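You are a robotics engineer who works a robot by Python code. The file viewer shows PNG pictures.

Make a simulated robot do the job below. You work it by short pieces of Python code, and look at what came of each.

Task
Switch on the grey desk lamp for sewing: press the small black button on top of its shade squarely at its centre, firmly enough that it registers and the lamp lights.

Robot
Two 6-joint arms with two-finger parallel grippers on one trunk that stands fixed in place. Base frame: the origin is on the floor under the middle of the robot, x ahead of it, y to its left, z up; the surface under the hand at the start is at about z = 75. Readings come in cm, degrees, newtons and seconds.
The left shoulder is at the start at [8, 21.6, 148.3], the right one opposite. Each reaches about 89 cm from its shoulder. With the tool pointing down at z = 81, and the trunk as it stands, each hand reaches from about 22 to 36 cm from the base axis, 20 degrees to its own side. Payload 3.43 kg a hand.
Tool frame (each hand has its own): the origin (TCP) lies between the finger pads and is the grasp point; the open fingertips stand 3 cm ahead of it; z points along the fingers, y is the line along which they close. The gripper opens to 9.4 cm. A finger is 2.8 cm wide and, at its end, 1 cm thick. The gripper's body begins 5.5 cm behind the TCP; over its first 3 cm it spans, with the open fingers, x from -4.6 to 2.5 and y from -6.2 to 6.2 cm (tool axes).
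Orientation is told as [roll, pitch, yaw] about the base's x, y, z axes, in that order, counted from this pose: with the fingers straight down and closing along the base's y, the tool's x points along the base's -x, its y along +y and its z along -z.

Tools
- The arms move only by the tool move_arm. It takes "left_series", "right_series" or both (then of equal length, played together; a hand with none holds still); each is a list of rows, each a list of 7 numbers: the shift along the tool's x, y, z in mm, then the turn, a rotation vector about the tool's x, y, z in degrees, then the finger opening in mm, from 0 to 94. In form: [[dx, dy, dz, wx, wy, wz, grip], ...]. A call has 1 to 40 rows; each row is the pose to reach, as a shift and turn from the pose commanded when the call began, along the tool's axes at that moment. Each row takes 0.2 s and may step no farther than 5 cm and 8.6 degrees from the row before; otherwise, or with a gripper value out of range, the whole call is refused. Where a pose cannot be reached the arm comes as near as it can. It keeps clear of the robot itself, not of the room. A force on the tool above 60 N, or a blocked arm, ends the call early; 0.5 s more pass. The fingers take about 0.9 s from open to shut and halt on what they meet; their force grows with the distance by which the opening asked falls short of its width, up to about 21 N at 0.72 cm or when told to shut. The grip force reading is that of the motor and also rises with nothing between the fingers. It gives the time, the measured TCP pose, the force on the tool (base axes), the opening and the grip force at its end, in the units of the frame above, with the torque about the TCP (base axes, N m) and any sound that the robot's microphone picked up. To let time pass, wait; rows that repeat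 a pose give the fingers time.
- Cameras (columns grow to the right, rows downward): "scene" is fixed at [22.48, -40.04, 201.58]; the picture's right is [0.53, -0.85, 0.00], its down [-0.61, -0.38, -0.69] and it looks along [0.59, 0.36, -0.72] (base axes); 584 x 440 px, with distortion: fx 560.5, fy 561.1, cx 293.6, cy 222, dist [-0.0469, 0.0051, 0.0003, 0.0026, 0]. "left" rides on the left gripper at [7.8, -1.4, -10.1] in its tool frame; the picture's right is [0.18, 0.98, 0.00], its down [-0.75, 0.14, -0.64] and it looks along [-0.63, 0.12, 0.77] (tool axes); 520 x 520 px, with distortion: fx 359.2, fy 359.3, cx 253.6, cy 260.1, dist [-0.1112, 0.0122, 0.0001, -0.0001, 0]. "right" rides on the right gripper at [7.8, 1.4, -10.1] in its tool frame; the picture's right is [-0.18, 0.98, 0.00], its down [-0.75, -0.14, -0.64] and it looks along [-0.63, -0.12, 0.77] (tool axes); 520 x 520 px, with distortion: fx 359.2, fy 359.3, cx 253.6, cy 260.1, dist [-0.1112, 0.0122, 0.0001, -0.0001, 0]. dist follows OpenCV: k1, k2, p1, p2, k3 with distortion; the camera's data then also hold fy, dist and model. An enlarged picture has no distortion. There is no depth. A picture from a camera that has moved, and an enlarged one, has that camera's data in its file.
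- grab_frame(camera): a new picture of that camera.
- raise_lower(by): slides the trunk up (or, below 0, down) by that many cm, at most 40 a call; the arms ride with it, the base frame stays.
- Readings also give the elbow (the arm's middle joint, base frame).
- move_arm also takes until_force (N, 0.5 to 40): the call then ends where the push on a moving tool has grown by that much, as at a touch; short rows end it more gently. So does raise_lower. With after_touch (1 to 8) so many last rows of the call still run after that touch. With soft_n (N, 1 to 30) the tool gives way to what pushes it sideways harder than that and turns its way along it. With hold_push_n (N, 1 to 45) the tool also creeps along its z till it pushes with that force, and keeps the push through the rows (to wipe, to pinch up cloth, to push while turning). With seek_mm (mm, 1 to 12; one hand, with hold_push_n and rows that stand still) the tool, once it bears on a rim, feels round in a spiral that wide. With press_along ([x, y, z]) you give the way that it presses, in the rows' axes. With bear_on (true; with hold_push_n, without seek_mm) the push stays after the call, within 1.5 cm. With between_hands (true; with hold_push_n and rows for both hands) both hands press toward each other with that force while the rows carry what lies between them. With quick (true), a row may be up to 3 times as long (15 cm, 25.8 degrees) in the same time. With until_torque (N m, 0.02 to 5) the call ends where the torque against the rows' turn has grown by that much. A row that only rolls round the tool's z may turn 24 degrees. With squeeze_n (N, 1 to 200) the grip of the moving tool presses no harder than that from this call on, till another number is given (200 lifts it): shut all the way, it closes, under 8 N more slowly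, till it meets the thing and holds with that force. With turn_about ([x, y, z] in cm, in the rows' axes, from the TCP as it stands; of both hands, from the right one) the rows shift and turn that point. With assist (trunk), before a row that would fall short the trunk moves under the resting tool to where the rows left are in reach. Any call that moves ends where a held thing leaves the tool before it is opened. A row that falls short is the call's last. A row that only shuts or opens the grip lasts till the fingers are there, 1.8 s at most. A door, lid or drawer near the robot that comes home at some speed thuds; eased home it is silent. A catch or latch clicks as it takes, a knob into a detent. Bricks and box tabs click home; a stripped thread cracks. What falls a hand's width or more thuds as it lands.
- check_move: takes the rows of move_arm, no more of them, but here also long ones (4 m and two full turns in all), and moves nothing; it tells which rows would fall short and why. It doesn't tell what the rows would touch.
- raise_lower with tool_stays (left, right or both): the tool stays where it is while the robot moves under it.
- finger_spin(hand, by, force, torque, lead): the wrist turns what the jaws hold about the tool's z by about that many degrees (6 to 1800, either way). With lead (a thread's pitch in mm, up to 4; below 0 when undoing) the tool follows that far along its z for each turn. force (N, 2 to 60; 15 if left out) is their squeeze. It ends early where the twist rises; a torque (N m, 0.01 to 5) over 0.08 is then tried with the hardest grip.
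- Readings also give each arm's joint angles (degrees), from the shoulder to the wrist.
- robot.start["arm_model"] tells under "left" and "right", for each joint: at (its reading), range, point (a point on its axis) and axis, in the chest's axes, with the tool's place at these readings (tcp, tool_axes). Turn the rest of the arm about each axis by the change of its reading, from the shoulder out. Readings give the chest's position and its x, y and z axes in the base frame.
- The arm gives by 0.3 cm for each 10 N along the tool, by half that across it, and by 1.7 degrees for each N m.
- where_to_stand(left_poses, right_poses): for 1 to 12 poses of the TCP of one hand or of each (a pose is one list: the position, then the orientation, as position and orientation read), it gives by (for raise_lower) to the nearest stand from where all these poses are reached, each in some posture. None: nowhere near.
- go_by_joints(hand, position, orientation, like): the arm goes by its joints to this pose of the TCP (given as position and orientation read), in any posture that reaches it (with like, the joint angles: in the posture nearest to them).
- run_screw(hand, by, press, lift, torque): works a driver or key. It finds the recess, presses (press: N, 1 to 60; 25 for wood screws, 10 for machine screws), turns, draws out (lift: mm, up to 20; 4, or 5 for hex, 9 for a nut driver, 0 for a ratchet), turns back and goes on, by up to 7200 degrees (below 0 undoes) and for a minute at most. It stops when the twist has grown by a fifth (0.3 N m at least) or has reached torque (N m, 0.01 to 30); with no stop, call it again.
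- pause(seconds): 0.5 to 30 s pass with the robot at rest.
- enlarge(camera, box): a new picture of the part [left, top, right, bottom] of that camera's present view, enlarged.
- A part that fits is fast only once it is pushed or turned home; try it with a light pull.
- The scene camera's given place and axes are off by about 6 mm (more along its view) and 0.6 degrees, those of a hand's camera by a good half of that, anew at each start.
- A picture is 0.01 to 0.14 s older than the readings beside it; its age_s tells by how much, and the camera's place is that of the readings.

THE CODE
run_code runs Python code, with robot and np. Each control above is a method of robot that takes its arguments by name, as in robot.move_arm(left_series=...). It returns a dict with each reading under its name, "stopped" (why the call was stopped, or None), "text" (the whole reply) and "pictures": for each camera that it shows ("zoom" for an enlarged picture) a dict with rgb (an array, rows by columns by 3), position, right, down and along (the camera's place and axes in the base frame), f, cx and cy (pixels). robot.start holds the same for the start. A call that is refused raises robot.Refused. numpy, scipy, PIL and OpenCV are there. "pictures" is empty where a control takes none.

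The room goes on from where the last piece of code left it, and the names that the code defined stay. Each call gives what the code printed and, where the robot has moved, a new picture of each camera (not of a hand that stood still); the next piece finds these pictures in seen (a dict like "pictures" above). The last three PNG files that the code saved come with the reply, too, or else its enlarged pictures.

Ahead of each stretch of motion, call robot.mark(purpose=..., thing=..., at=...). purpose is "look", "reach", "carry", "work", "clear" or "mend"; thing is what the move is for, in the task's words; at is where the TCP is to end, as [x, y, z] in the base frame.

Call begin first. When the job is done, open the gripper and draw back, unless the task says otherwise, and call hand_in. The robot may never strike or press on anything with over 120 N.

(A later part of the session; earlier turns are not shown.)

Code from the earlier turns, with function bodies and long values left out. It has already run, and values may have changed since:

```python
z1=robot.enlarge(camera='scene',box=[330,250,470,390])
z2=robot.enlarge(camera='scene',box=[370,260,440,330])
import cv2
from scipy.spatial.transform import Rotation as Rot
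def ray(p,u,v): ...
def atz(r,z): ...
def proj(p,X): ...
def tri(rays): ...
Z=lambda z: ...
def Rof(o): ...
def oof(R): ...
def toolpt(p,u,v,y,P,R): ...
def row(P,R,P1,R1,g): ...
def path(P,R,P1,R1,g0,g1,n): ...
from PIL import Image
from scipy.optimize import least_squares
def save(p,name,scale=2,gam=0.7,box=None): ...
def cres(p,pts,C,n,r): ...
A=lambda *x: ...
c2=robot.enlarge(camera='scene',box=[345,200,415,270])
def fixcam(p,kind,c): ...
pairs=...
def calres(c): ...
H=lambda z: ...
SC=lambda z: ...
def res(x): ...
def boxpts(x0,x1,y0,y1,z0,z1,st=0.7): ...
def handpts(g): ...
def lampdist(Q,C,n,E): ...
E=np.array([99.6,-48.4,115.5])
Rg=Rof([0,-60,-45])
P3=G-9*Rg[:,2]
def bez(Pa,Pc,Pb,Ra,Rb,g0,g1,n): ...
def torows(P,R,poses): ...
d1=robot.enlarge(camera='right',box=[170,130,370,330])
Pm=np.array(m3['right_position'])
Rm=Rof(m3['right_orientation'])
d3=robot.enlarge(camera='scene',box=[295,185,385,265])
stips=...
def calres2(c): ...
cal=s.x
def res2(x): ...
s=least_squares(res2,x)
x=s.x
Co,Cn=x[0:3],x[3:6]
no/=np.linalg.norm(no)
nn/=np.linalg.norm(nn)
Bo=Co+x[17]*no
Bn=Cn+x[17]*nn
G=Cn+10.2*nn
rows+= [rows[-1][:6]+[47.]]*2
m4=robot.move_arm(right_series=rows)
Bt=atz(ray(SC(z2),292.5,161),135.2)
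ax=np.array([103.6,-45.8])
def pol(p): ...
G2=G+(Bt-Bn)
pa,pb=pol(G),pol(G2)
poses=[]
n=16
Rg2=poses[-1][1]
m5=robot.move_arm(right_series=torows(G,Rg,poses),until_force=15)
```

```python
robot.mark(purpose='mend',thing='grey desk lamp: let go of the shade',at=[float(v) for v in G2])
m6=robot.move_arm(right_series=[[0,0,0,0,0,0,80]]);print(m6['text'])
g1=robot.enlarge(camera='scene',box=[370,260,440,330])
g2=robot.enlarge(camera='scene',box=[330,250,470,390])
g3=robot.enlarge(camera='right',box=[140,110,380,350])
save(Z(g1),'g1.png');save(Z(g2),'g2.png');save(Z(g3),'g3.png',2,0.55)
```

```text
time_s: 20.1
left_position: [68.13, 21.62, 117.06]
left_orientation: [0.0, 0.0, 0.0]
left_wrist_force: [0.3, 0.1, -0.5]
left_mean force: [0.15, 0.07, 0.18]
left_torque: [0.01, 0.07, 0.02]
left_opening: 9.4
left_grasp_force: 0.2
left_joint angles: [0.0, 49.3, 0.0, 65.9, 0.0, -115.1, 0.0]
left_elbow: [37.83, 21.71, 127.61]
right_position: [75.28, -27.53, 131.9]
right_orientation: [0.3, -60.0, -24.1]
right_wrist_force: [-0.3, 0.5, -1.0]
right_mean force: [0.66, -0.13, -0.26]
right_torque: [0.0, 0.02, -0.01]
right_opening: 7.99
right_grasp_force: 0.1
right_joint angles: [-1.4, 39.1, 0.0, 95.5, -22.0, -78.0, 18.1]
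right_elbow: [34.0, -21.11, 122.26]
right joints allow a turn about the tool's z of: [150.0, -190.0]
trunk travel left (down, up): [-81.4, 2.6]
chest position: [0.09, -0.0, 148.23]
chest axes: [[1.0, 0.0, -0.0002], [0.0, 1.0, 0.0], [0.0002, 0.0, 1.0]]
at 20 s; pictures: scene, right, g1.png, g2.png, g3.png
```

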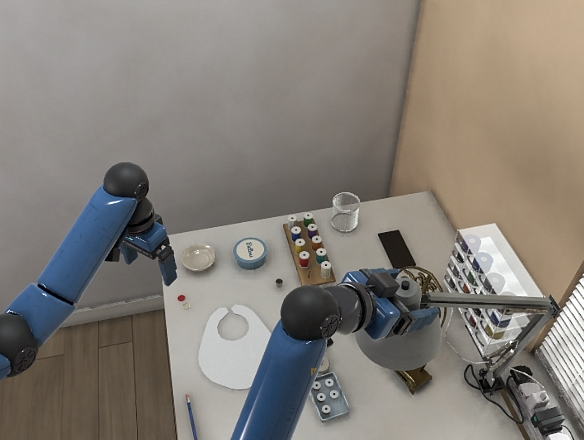

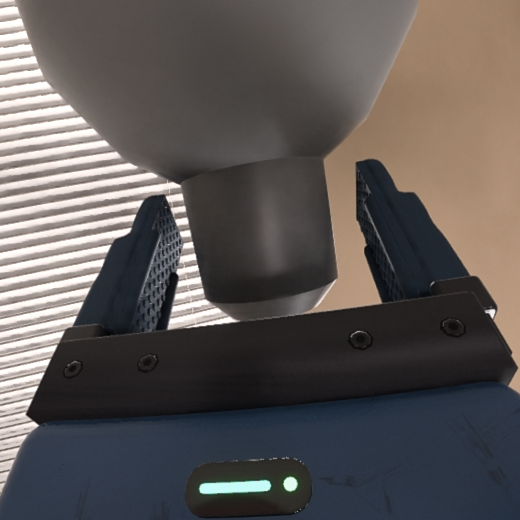

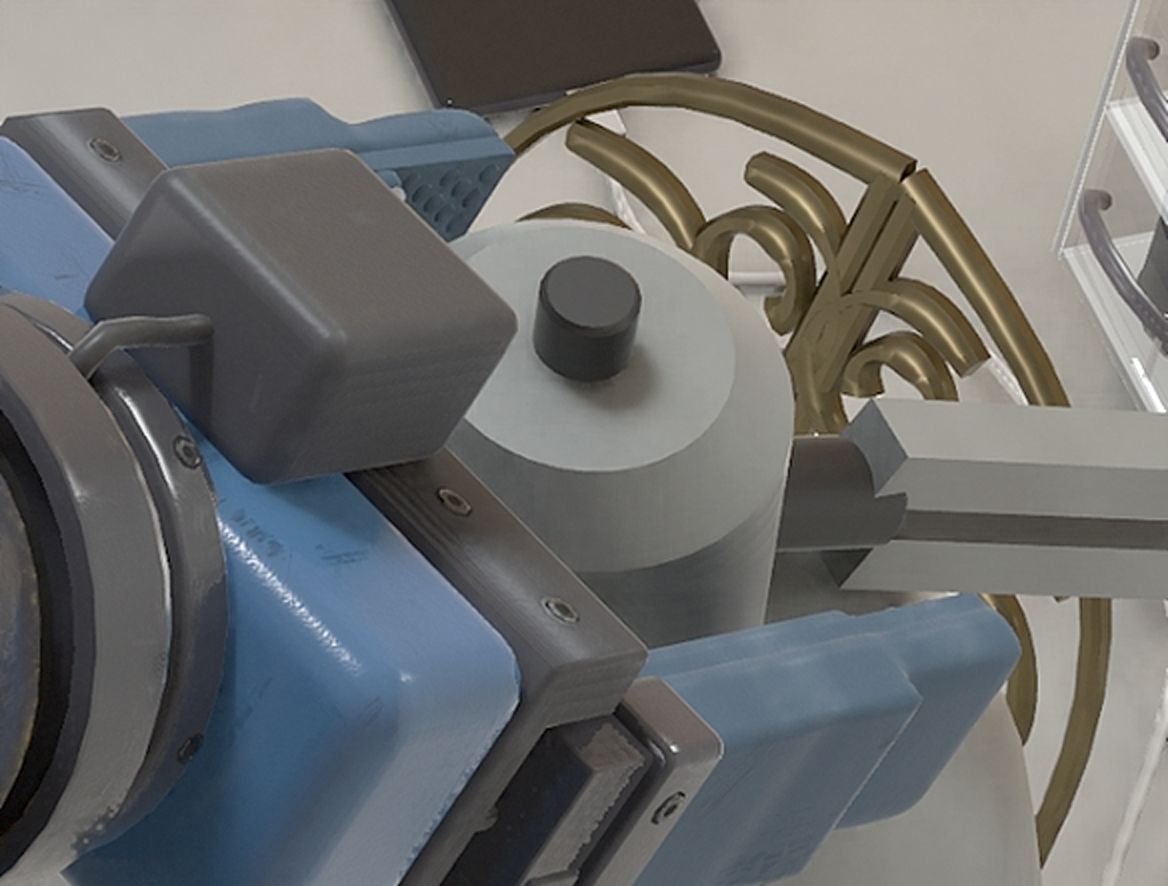

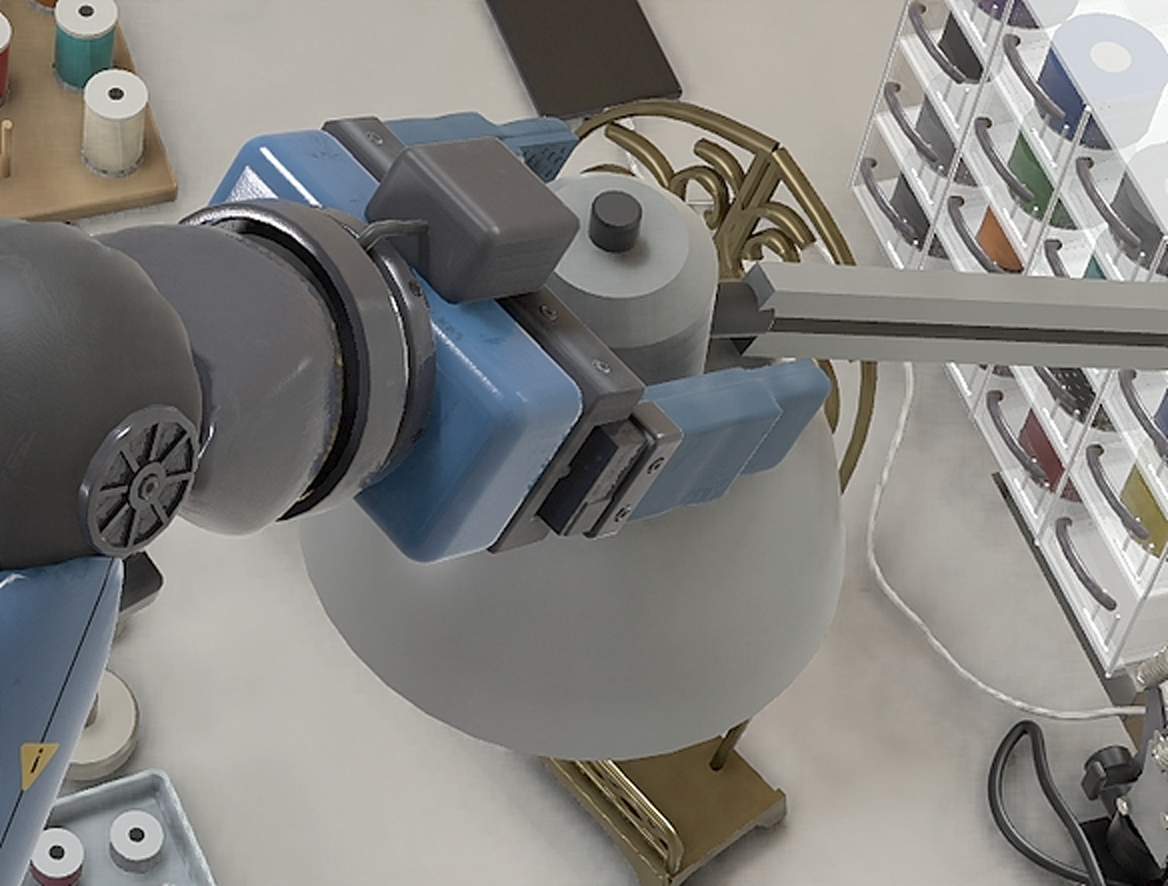

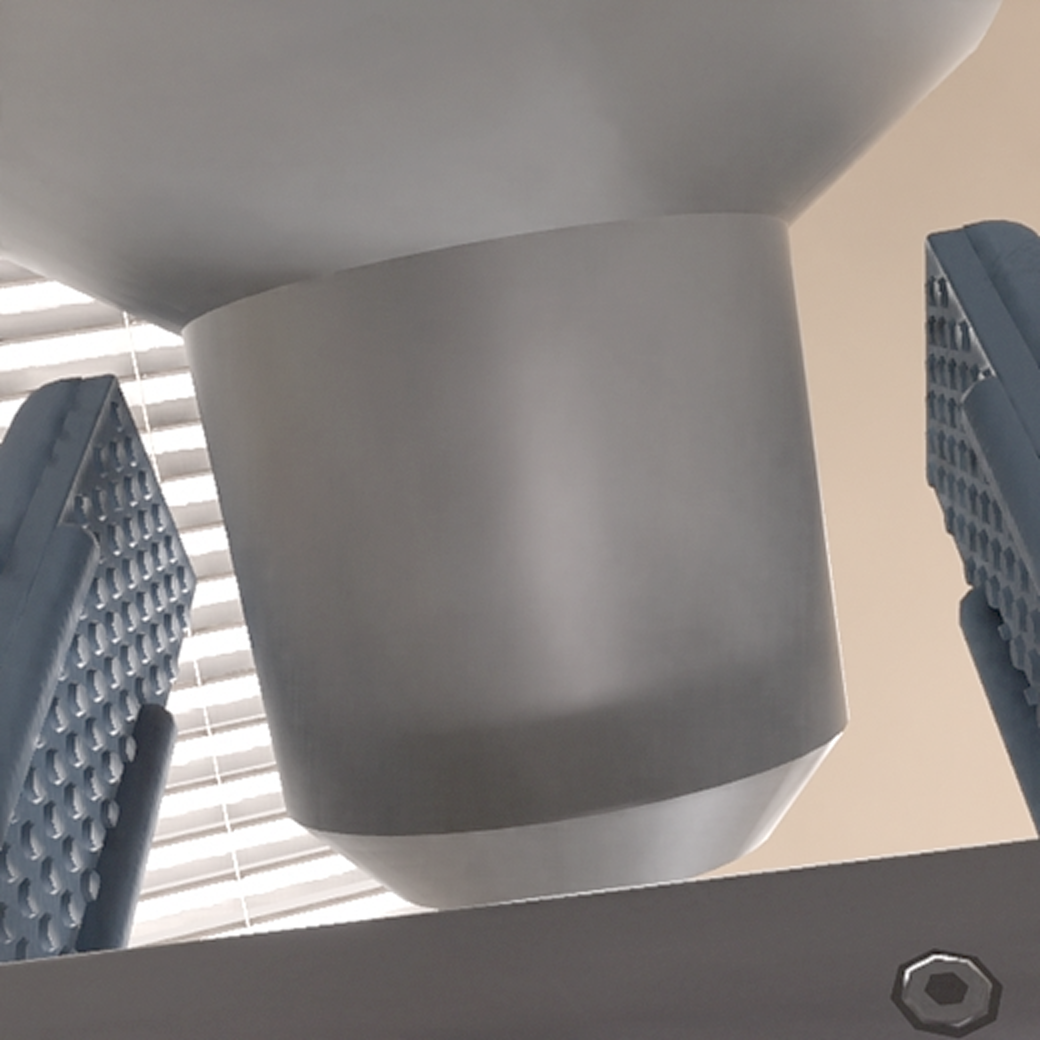

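```python
grim=A((302,530),(315,595),(350,652),(400,699),(465,734),(540,755),(610,760),(680,750),(745,723),(800,673),(832,612),(844,545))/2
gc1=A((470,421),(530,461),(590,471),(660,455),(715,410),(735,352),(715,290),(660,243));gc1/=2
gc2=A((585,572),(650,565),(720,535),(770,484),(794,420))/2
hc3=A((183,328),(260,294),(350,268),(480,239),(600,221),(700,212),(788,221))/2
hc2=A((287,812),(330,831),(420,835),(520,826),(620,809),(720,784),(800,754),(848,722))/2
r,h1,r1,h2,r2,h3,r3,hb=x[10:18]
def res3(y):
    C=y[:3];n=np.array([y[3],y[4],1]);n/=np.linalg.norm(n)
    o=cres(SC(g2),grim,C,n,r)+cres(SC(g1),gc1,C+h1*n,n,r1)+cres(SC(g1),gc2,C+h2*n,n,r2)+list(proj(SC(g1),C+hb*n)-(295,146))
    o+=list(0.4*np.array(cres(H(g3),hc3,C+h3*n,n,r3)+cres(H(g3),hc2,C+h2*n,n,r2)))
    o+=list(0.4*(proj(H(g3),C+h3*n)-(485.5/2,274.5/2)))+list(0.4*(proj(H(g3),C+h2*n)-(567.5/2,767/2)))[:1]
    return np.array(o)
s=least_squares(res3,[76,-28,122,-.03,.03]);y=s.x;print(y,s.fun)
C3=y[:3];n3=np.array([y[3],y[4],1]);n3/=np.linalg.norm(n3);B=C3+hb*n3;print('button',B,n3)
for t in (0,2,4,6,10,15,20,25,30):
  for hv in (-1,2):
    R=Rof([0,-t,-5]);P=B+hv*n3-3*R[:,2]
    W=P-20.5*R[:,2];out=[]
    for up in (0,2.5):
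        d=W-[8,-21.56,148.25+up];L=np.linalg.norm(d)
        an=np.degrees(np.arccos(min(1,(L*L+31.97**2-36.43**2)/(2*L*31.97))))
        out+=[round(L,1),round(-(96.6+an+np.degrees(np.arcsin(d[2]/L))-t),1)]
    print(t,hv,out,robot.check_move(right_series=torows(G2,Rg2,[(P,R,0)]))['text'][:200].replace('\n',' '))
```

```text
[ 75.977 -27.962 121.772  -0.03    0.043] [-1.281  1.278  1.636  1.498  0.352 -0.407 -0.246  0.427  1.187  0.489
 -0.159  1.099  0.259  2.167  1.465 -0.749 -1.652  0.832  3.109  3.637
  2.088  1.157 -0.032 -0.998  0.377 -0.064 -0.414 -0.535  0.107  0.294
  0.415  0.054 -0.238  0.195  0.833  0.264 -0.289 -0.549 -0.723 -0.837
 -0.735 -0.736 -1.856  2.894 -1.107]
button [ 75.577 -27.386 135.233] [-0.03   0.043  0.999]
0 -1 [np.float64(68.5), np.float64(-104.6), np.float64(68.2), np.float64(-106.9)] every row is in reach
0 2 [np.float64(68.9), np.float64(-107.0), np.float64(68.5), np.float64(-105.0)] every row is in reach
2 -1 [np.float64(67.7), np.float64(-111.4), np.float64(67.4), np.float64(-111.0)] every row is in reach
2 2 [np.float64(68.1), np.float64(-111.0), np.float64(67.7), np.float64(-112.0)] right hand would fall short: row 1 (row 1: joint 5 at its end (1 is at the shoulder); short by 1.6 cm and 12.0 degrees; another posture of the arm reaches the last pose; with assist the robot looks fo
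4 -1 [np.float64(66.9), np.float64(-113.6), np.float64(66.6), np.float64(-112.7)] every row is in reach
4 2 [np.float64(67.3), np.float64(-114.3), np.float64(66.9), np.float64(-114.1)] right hand would fall short: row 1 (row 1: joint 5 at its end (1 is at the shoulder); short by 1.6 cm and 11.0 degrees; another posture of the arm reaches the last pose; with assist the robot looks fo
6 -1 [np.float64(66.1), np.float64(-114.8), np.float64(65.8), np.float64(-113.7)] every row is in reach
6 2 [np.float64(66.5), np.float64(-115.9), np.float64(66.0), np.float64(-115.3)] right hand would fall short: row 1 (row 1: joint 5 at its end (1 is at the shoulder); short by 1.6 cm and 11.0 degrees; the last pose is in reach with the trunk moved by -5.0 cm; with assist the robot
10 -1 [np.float64(64.4), np.float64(-115.7), np.float64(64.1), np.float64(-114.3)] right hand would fall short: row 1 (row 1: joint 5 at its end (1 is at the shoulder); short by 0.4 cm and 3.0 degrees; the last pose is in reach with the trunk moved by -15.0 cm; with assist the robot
10 2 [np.float64(64.8), np.float64(-117.3), np.float64(64.4), np.float64(-116.3)] right hand would fall short: row 1 (row 1: joint 5 at its end (1 is at the shoulder); short by 1.4 cm and 8.0 degrees; no clear posture reaches the last pose from here; it does with the tool turned by
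15 -1 [np.float64(62.4), np.float64(-115.5), np.float64(62.1), np.float64(-113.9)] every row is in reach
15 2 [np.float64(62.8), np.float64(-117.4), np.float64(62.4), np.float64(-116.1)] right hand would fall short: row 1 (row 1: joint 5 at its end (1 is at the shoulder); short by 1.0 cm and 5.0 degrees; no clear posture reaches the last pose from here; it does with the tool turned by
20 -1 [np.float64(60.4), np.float64(-114.4), np.float64(60.1), np.float64(-112.6)] every row is in reach
20 2 [np.float64(60.7), np.float64(-116.5), np.float64(60.3), np.float64(-114.9)] right hand would fall short: row 1 (row 1: joint 5 at its end (1 is at the shoulder); short by 0.5 cm and 3.0 degrees; the last pose is in reach with the trunk moved by -20.0 cm; with assist the robot
25 -1 [np.float64(58.4), np.float64(-112.5), np.float64(58.1), np.float64(-110.5)] every row is in reach
25 2 [np.float64(58.7), np.float64(-114.8), np.float64(58.4), np.float64(-113.1)] every row is in reach
30 -1 [np.float64(56.5), np.float64(-110.0), np.float64(56.2), np.float64(-107.9)] every row is in reach
30 2 [np.float64(56.8), np.float64(-112.5), np.float64(56.4), np.float64(-110.6)] every row is in reach
at 20 s; pictures: scene
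```

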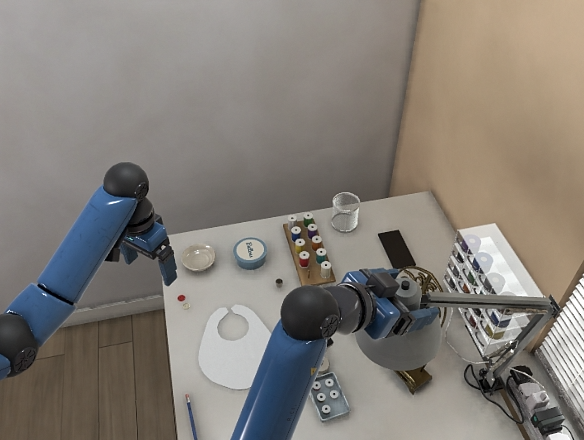

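```python
from scipy.interpolate import CubicSpline
up=np.array([0,0,2.5])
zt=-n3;v=np.cross(Rg2[:,2],zt);ang=np.arccos(Rg2[:,2]@zt);v/=np.linalg.norm(v)
Rp=Rot.from_rotvec(v*ang).as_matrix()@Rg2;print(oof(Rp),np.degrees(ang))
Ph=B+4.8*n3;print(Ph)
us=[0,0.33,0.67,0.85,1]
wp=np.array([np.r_[G2+up,80],[76.0,-27.5,139.3,72],[78.0,-27.5,140.6,45],[77.7,-27.4,140.4,30],np.r_[Ph,20]])
cs=CubicSpline(us,wp,bc_type='natural');n=15;poses=[]
for i in range(1,n+1):
    u=0.5-0.5*np.cos(np.pi*i/n);q=cs(u)
    poses.append((q[:3],Rot.from_rotvec(v*ang*u).as_matrix()@Rg2,min(80,q[3])))
for p,r_,g in poses:
    d=p-20.5*r_[:,2]-[8,-21.56,150.75];L=np.linalg.norm(d)
    an=np.degrees(np.arccos(min(1,(L*L+31.97**2-36.43**2)/(2*L*31.97))))
    print(p,round(g),np.array(lampdist(p+handpts(g)@r_.T,C3,n3,np.array([100.8,-49.5,115.5]))),round(L,1),round(96.6+an+np.degrees(np.arcsin(d[2]/L))-np.degrees(np.arctan2(r_[0,2]-0.08*r_[1,2],-r_[2,2])),1))
rows=torows(G2+up,Rg2,poses)
print(robot.check_move(right_series=rows+torows(G2+up,Rg2,[(Ph-k*n3,Rp,0) for k in (0.5,1,1.5,2,2.5,3,3.5)]))['text'])
```

```text
[ -1.513  -2.569 -24.618] 57.46722662298669
[ 75.434 -27.182 140.027]
[ 75.089 -27.432 134.612] 80 [1.2   2.778] 51.3 77.1
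[ 75.143 -27.44  135.169] 80 [1.2   3.053] 51.5 79.9
[ 75.236 -27.452 136.055] 79 [1.265 3.562] 52.1 84.2
[ 75.39  -27.468 137.181] 78 [1.559 4.288] 53.0 89.5
[ 75.648 -27.486 138.387] 75 [2.23  5.108] 54.3 95.1
[ 76.083 -27.502 139.445] 71 [2.75  5.794] 56.2 99.9
[ 76.718 -27.514 140.152] 64 [2.998 6.16 ] 58.6 103.5
[ 77.404 -27.515 140.505] 56 [2.956 6.275] 61.2 105.7
[ 77.941 -27.503 140.6  ] 46 [2.75  6.273] 63.6 106.7
[ 78.15  -27.474 140.554] 38 [2.472 6.268] 65.6 106.7
[ 77.832 -27.416 140.43 ] 31 [2.063 6.329] 66.9 106.7
[ 77.038 -27.332 140.278] 26 [1.774 6.32 ] 67.5 107.9
[ 76.2   -27.252 140.143] 23 [1.765 6.223] 67.6 109.8
[ 75.63  -27.2   140.056] 21 [1.747 6.208] 67.7 111.2
[ 75.434 -27.182 140.027] 20 [1.727 6.217] 67.7 111.8
every row is in reach
at 20 s; pictures: scene
```

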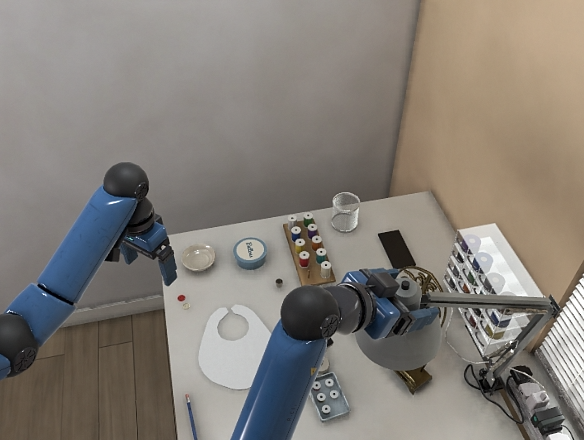

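```python
robot.mark(purpose='reach',thing='small black button on top of the lamp shade',at=[float(v) for v in Ph])
m7=robot.raise_lower(by=2.5);print(m7['right_position'],m7['right_orientation'],m7['chest position'],m7['stopped'])
if m7['stopped'] is None and abs(m7['right_position'][2]-(G2+up)[2])<0.3:
    m8=robot.move_arm(right_series=rows);print(m8['text'])
    h1_=robot.enlarge(camera='right',box=[190,120,330,260])
    print(proj(H(h1_),B))
    save(Z(h1_),'h1.png',2,0.6)
```

```text
[75.27, -27.48, 134.39] [-0.2, -59.9, -23.5] [0.07, 0.03, 150.64] None
time_s: 24.5
left_position: [68.19, 21.67, 119.56]
left_orientation: [0.0, 0.0, 0.0]
left_wrist_force: [0.3, 0.0, 0.3]
left_torque: [0.01, 0.02, -0.02]
left_opening: 9.4
left_grasp_force: 0.1
left_joint angles: [0.0, 49.4, 0.0, 65.7, 0.0, -115.1, 0.0]
left_elbow: [37.71, 21.76, 129.82]
right_position: [75.44, -27.28, 140.17]
right_orientation: [-1.8, -2.6, -24.3]
right_wrist_force: [-0.7, -0.6, 0.3]
right_torque: [-0.03, -0.02, 0.02]
right_opening: 1.98
right_grasp_force: 0.1
right_joint angles: [4.1, 84.9, 0.0, 29.0, -2.7, -111.9, 19.2]
right_elbow: [44.49, -24.19, 150.85]
right joints allow a turn about the tool's z of: [150.0, -190.0]
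trunk travel left (down, up): [-83.9, 0.1]
chest position: [0.07, 0.03, 150.64]
chest axes: [[1.0, 0.0, -0.0004], [0.0, 1.0, 0.0], [0.0004, 0.0, 1.0]]
[258.179 237.077]
at 24 s; pictures: scene, right, left, h1.png
```

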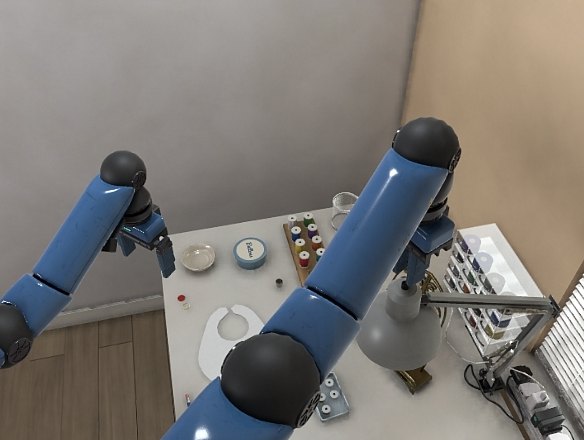

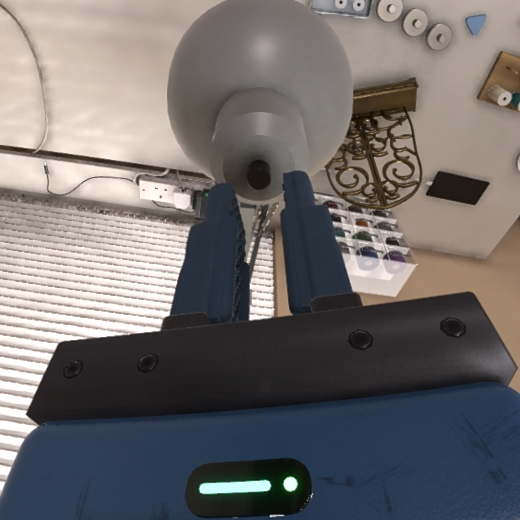

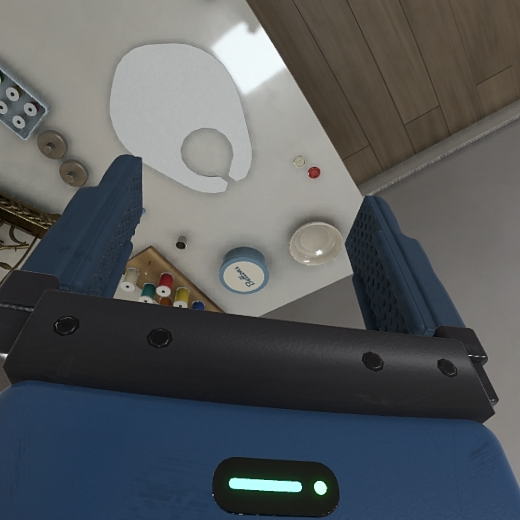

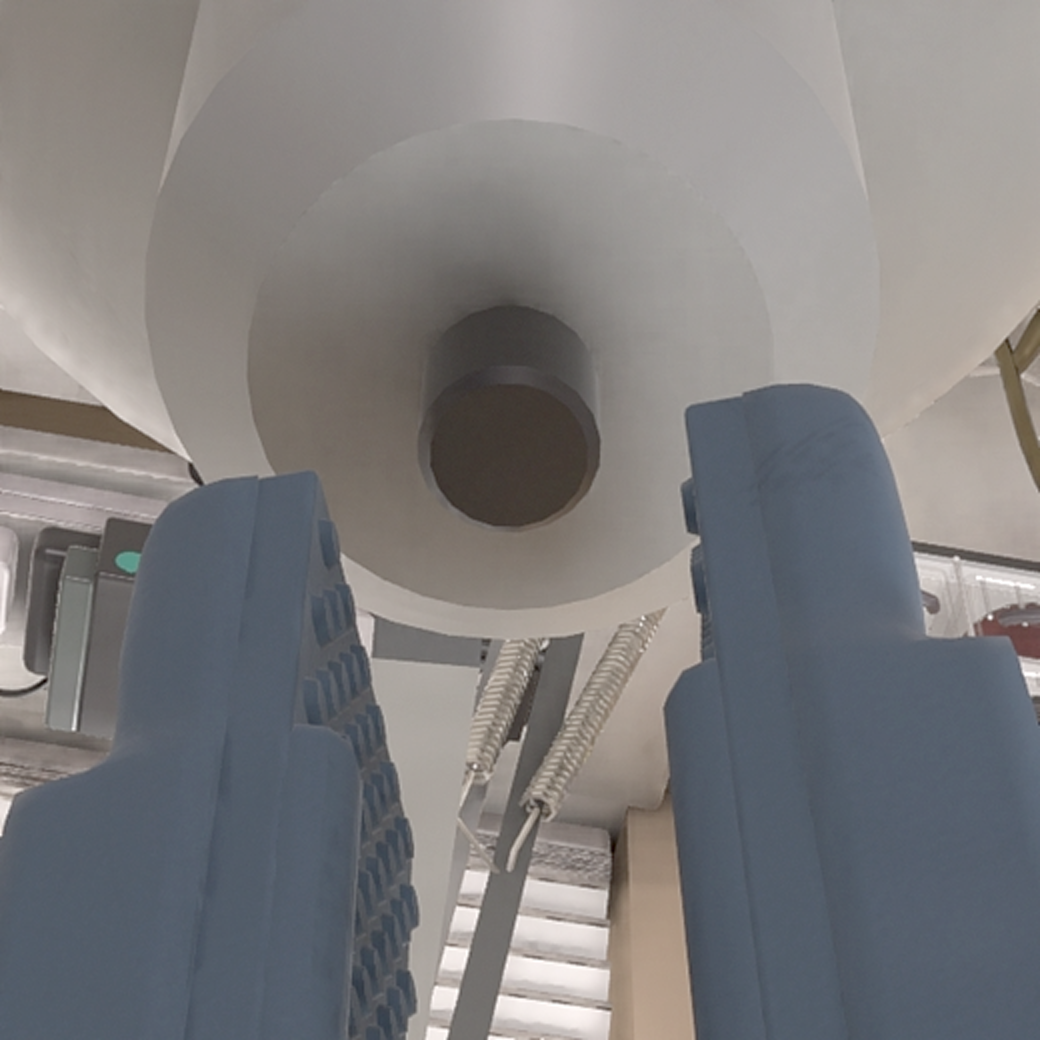

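```python
Pm=np.array(m8['right_position']);Rm=Rof(m8['right_orientation'])
rh=ray(H(h1_),254.5,227)
Bh=atz(rh,B[2]);print(Bh,Rm.T@(Bh-Pm),Rm.T@(B-Pm))
print(tri([rh,ray(SC(g1),295,146)]))
for yy in (-0.99,0.99): print(proj(H(h1_),Pm+Rm@[1.35,yy,2.95])*2)
k1=robot.enlarge(camera='scene',box=[370,245,450,315])
k0=robot.enlarge(camera='scene',box=[280,230,520,440])
im=cv2.resize(Z(k1)['rgb'],None,fx=2,fy=2,interpolation=cv2.INTER_CUBIC)
for t,c in [((0,0,3),(255,0,0)),((0,0,4.9),(0,255,0))]+[((sx,yy,2.95),(255,255,0)) for sx in (-1.35,1.35) for yy in (-.99,.99)]:
    uv=proj(SC(k1),Pm+Rm@np.array(t));cv2.circle(im,tuple(int(round(v*2+.5)) for v in uv),3,c,-1)
Image.fromarray(im).save('k1.png')
off_scene=robot.grab_frame(camera='scene')['pictures']['scene'];off_right=robot.grab_frame(camera='right')['pictures']['right']
```

```text
[ 75.428 -27.341 135.233] [0.21  0.094 4.932] [0.056 0.114 4.938]
(array([ 75.48 , -27.373, 135.25 ]), [np.float64(0.060910605245663815), np.float64(0.06091060524567842)])
[288.19  471.966]
[635.77  411.653]
at 24 s; pictures: k1.png
```

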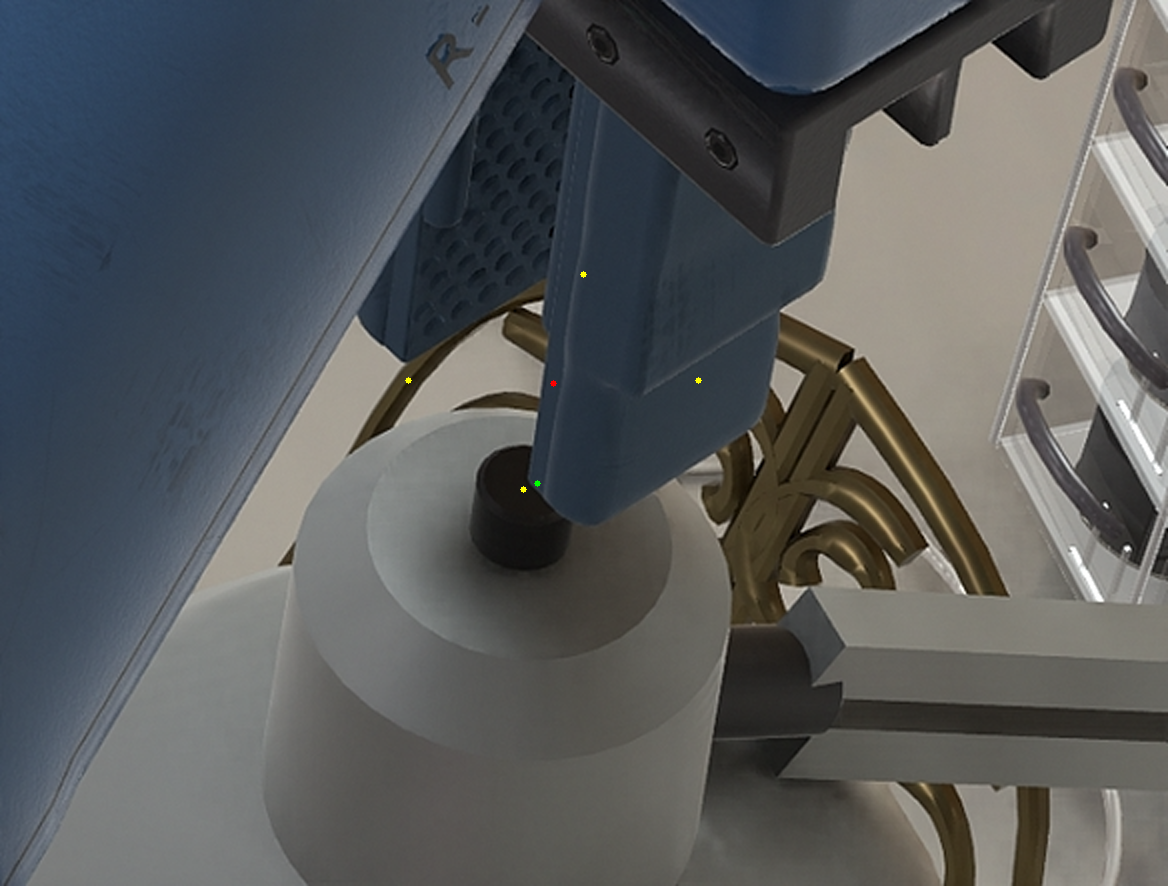

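```python
zs=[2,5.5,9.5,13,15.5,17.5,19]+list(np.arange(20,27.1,1.0))
rows=[[2.0*min(1,z/13),-0.7*min(1,z/13),float(z),0,0,0,0] for z in zs]
robot.mark(purpose='work',thing='small black button on top of the lamp shade',at=[float(v) for v in Ph+Rp@[0.2,-0.07,2.4]])
m9=robot.move_arm(right_series=rows,until_force=6);print(m9['text'])
k2=robot.enlarge(camera='scene',box=[370,245,450,315])
```

```text
time_s: 27.8
left_position: [68.27, 21.66, 119.67]
left_orientation: [0.0, 0.0, 0.0]
left_wrist_force: [0.2, 0.2, 0.5]
left_torque: [-0.01, -0.04, 0.02]
left_opening: 9.4
left_grasp_force: 0.1
left_joint angles: [0.0, 49.4, 0.0, 65.7, 0.0, -115.1, 0.0]
left_elbow: [37.71, 21.76, 129.82]
right_position: [75.36, -27.29, 137.96]
right_orientation: [-1.7, -2.6, -24.2]
right_wrist_force: [-1.5, 1.4, 3.4]
right_torque: [0.07, 0.02, -0.02]
right_opening: 0.0
right_grasp_force: 16.4
right_joint angles: [4.1, 81.6, 0.0, 32.0, -2.6, -111.7, 19.1]
right_elbow: [44.21, -24.3, 149.41]
right joints allow a turn about the tool's z of: [150.0, -190.0]
trunk travel left (down, up): [-83.9, 0.1]
chest position: [-0.07, -0.02, 150.7]
chest axes: [[1.0, 0.0, 0.0002], [0.0, 1.0, -0.0003], [-0.0002, 0.0003, 1.0]]
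heard: click
stopped in row 14 (right hand): the force on the tool changed by as much as was asked; the commanded pose now lies on the row's line, as far along as the tool got
at 28 s; pictures: scene, right, 140_zoom.png
```

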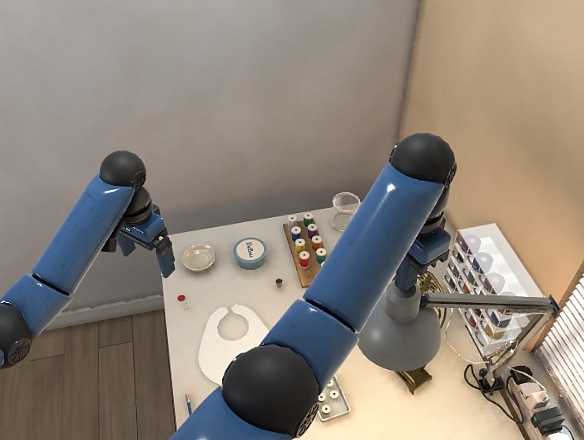

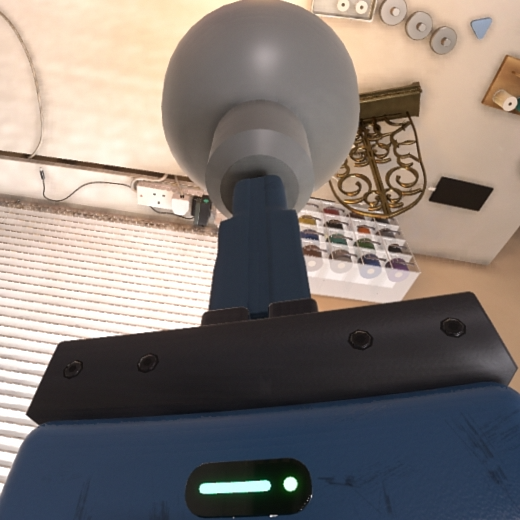

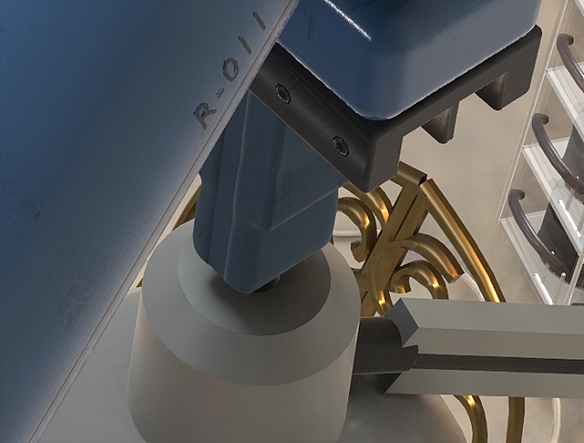

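```python
Pc=np.array(m9['right_position'])-[0,0,0.1]
poses=[(Pc+k*n3,Rp,0) for k in (0.2,0.7,1.4,2.1)]
Pa=poses[-1][0]
Re=Rof([0,-48,-15]);w=Rot.from_matrix(Re@Rp.T).as_rotvec()
us=[0,0.18,0.42,0.7,1]
wp=np.array([np.r_[Pa,0],[77.3,-27.3,141.0,15],[77.3,-27.3,141.7,45],[72.5,-27.3,141.6,75],[61.5,-27.3,139.0,94]])
cs=CubicSpline(us,wp,bc_type='natural');n=14
for i in range(1,n+1):
    t=i/n;u=(0.5-0.5*np.cos(np.pi*(0.15+0.85*t))-(0.5-0.5*np.cos(np.pi*0.15)))/(0.5+0.5*np.cos(np.pi*0.15));q=cs(u)
    poses.append((q[:3],Rot.from_rotvec(w*u).as_matrix()@Rp,float(np.clip(q[3],0,94))))
for p,r_,g in poses:
    d=p-20.5*r_[:,2]-[8,-21.56,150.7];L=np.linalg.norm(d)
    an=np.degrees(np.arccos(min(1,(L*L+31.97**2-36.43**2)/(2*L*31.97))))
    print(p,round(g),np.array(lampdist(p+handpts(g)@r_.T,C3,n3,np.array([100.8,-49.5,115.5]))),round(L,1),round(96.6+an+np.degrees(np.arcsin(d[2]/L))-np.degrees(np.arctan2(r_[0,2]-0.08*r_[1,2],-r_[2,2])),1))
rows=torows(Pc,Rp,poses)
print(robot.check_move(right_series=rows)['text'])
```

```text
[ 75.354 -27.281 138.06 ] 0 [-0.286  4.355] 67.4 112.0
[ 75.339 -27.26  138.559] 0 [0.214 4.832] 67.4 112.2
[ 75.318 -27.23  139.258] 0 [0.914 5.504] 67.5 112.4
[ 75.298 -27.2   139.957] 0 [1.614 6.182] 67.6 112.6
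[ 75.99  -27.237 140.299] 4 [1.879 6.402] 67.4 111.1
[ 76.79  -27.277 140.71 ] 10 [2.19  6.765] 67.2 109.5
[ 77.466 -27.306 141.11 ] 18 [2.54  7.037] 66.6 108.6
[ 77.744 -27.312 141.422] 29 [2.943 7.19 ] 65.5 108.5
[ 77.47  -27.302 141.65 ] 42 [3.275 7.358] 63.7 109.0
[ 76.568 -27.296 141.824] 54 [3.631 7.685] 61.2 109.8
[ 74.995 -27.297 141.861] 65 [4.151 8.254] 58.2 110.7
[ 72.78  -27.3   141.643] 74 [4.332 9.157] 54.5 111.8
[ 70.1   -27.301 141.142] 81 [ 5.031 10.451] 50.5 112.7
[ 67.356 -27.301 140.506] 86 [ 6.079 11.476] 46.7 113.3
[ 64.923 -27.301 139.894] 89 [ 7.239 12.619] 43.4 113.4
[ 63.055 -27.3   139.409] 92 [ 8.245 13.692] 40.9 113.2
[ 61.893 -27.3   139.103] 93 [ 8.996 14.434] 39.4 113.0
[ 61.5 -27.3 139. ] 94 [ 9.268 14.697] 38.9 112.9
every row is in reach
at 28 s; pictures: scene
```

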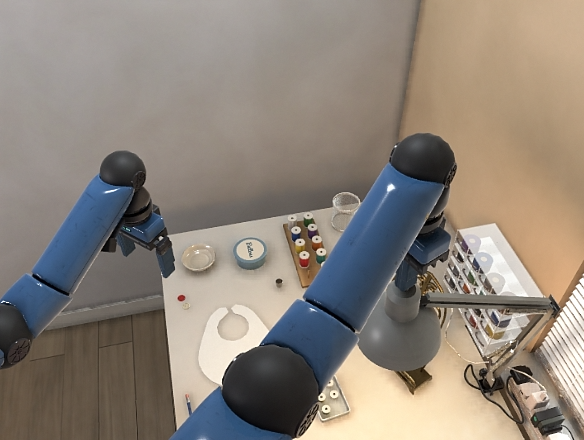

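```python
robot.mark(purpose='clear',thing='grey desk lamp',at=[61.5,-27.3,139.0])
m10=robot.move_arm(right_series=rows);print(m10['text'])
q1=robot.enlarge(camera='scene',box=[330,250,470,390])
q2=robot.enlarge(camera='scene',box=[370,260,440,330])
Image.fromarray(np.vstack([np.hstack([Z(z1)['rgb'],Z(q1)['rgb']]),np.hstack([Z(z2)['rgb'],Z(q2)['rgb']])])).save('cmp.png')
```

```text
time_s: 31.9
left_position: [68.23, 21.54, 119.65]
left_orientation: [0.0, 0.0, 0.0]
left_wrist_force: [0.6, 0.9, -0.2]
left_torque: [-0.01, -0.06, -0.02]
left_opening: 9.4
left_grasp_force: 0.0
left_joint angles: [0.0, 49.4, 0.0, 65.7, 0.0, -115.1, 0.0]
left_elbow: [37.71, 21.76, 129.82]
right_position: [61.77, -27.48, 138.93]
right_orientation: [-0.3, -47.9, -14.8]
right_wrist_force: [-0.6, -1.4, -0.9]
right_torque: [-0.02, 0.0, 0.01]
right_opening: 9.37
right_grasp_force: 0.1
right_joint angles: [2.8, 37.1, 0.0, 123.2, -9.9, -112.7, 4.2]
right_elbow: [32.74, -23.03, 124.31]
right joints allow a turn about the tool's z of: [160.0, -170.0]
trunk travel left (down, up): [-83.9, 0.1]
chest position: [0.0, -0.02, 150.79]
chest axes: [[1.0, 0.0, -0.0003], [0.0, 1.0, -0.0001], [0.0003, 0.0001, 1.0]]
at 32 s; pictures: scene, right, cmp.png
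```

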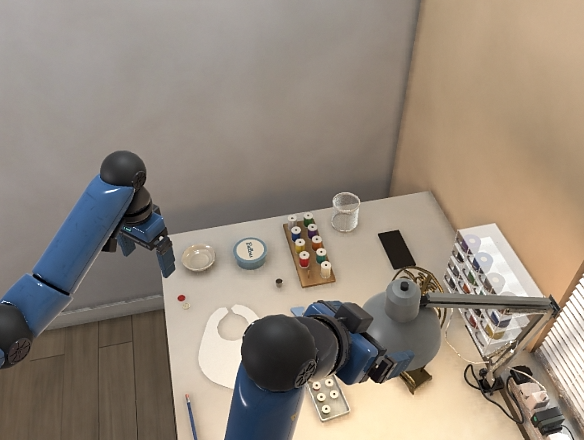

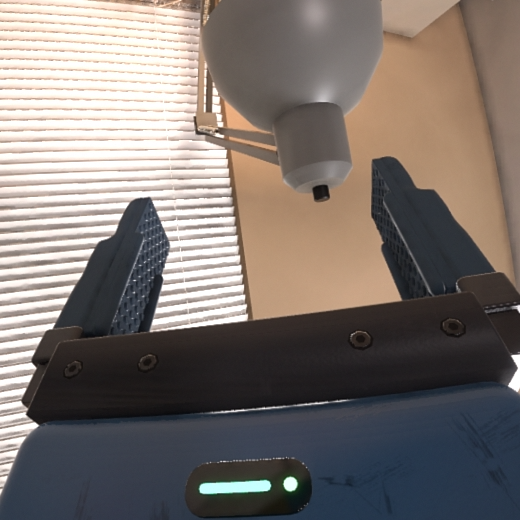

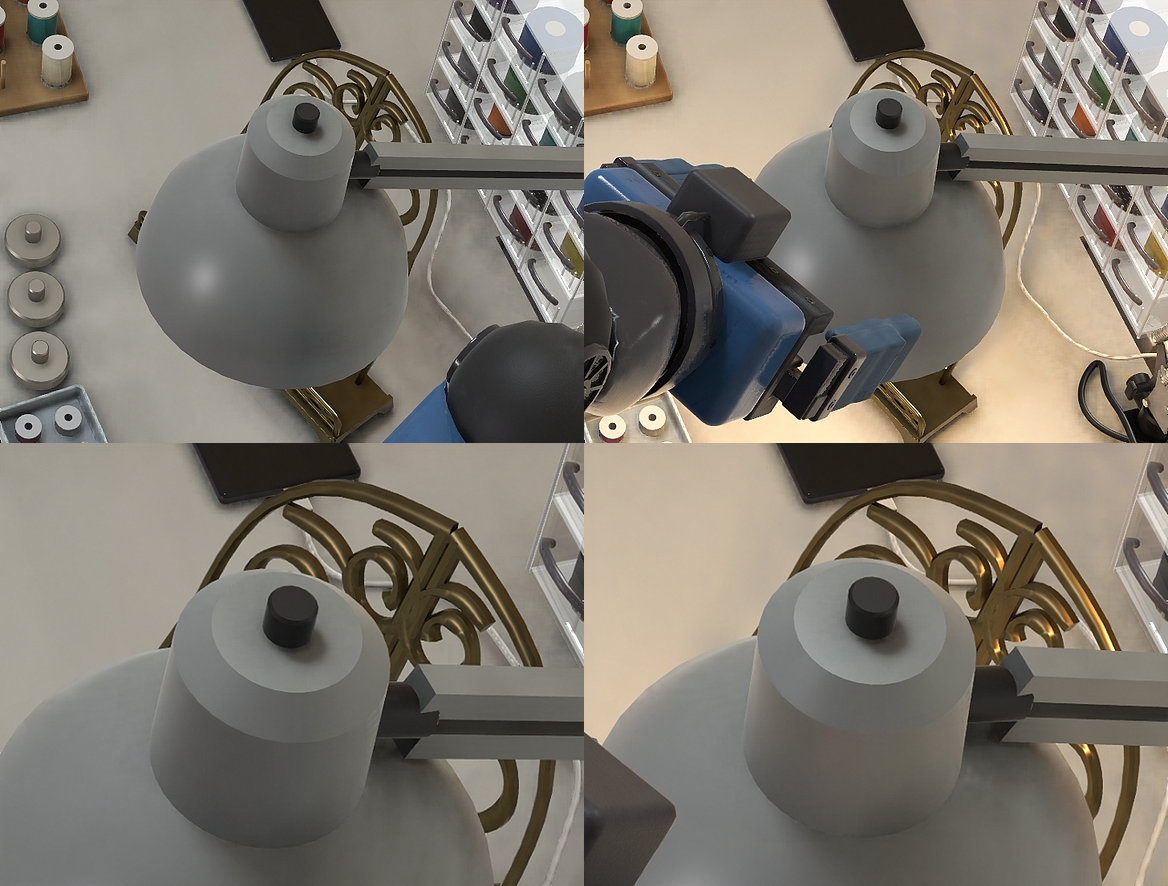

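Request:
hand_in()

```text
Handed in.
```

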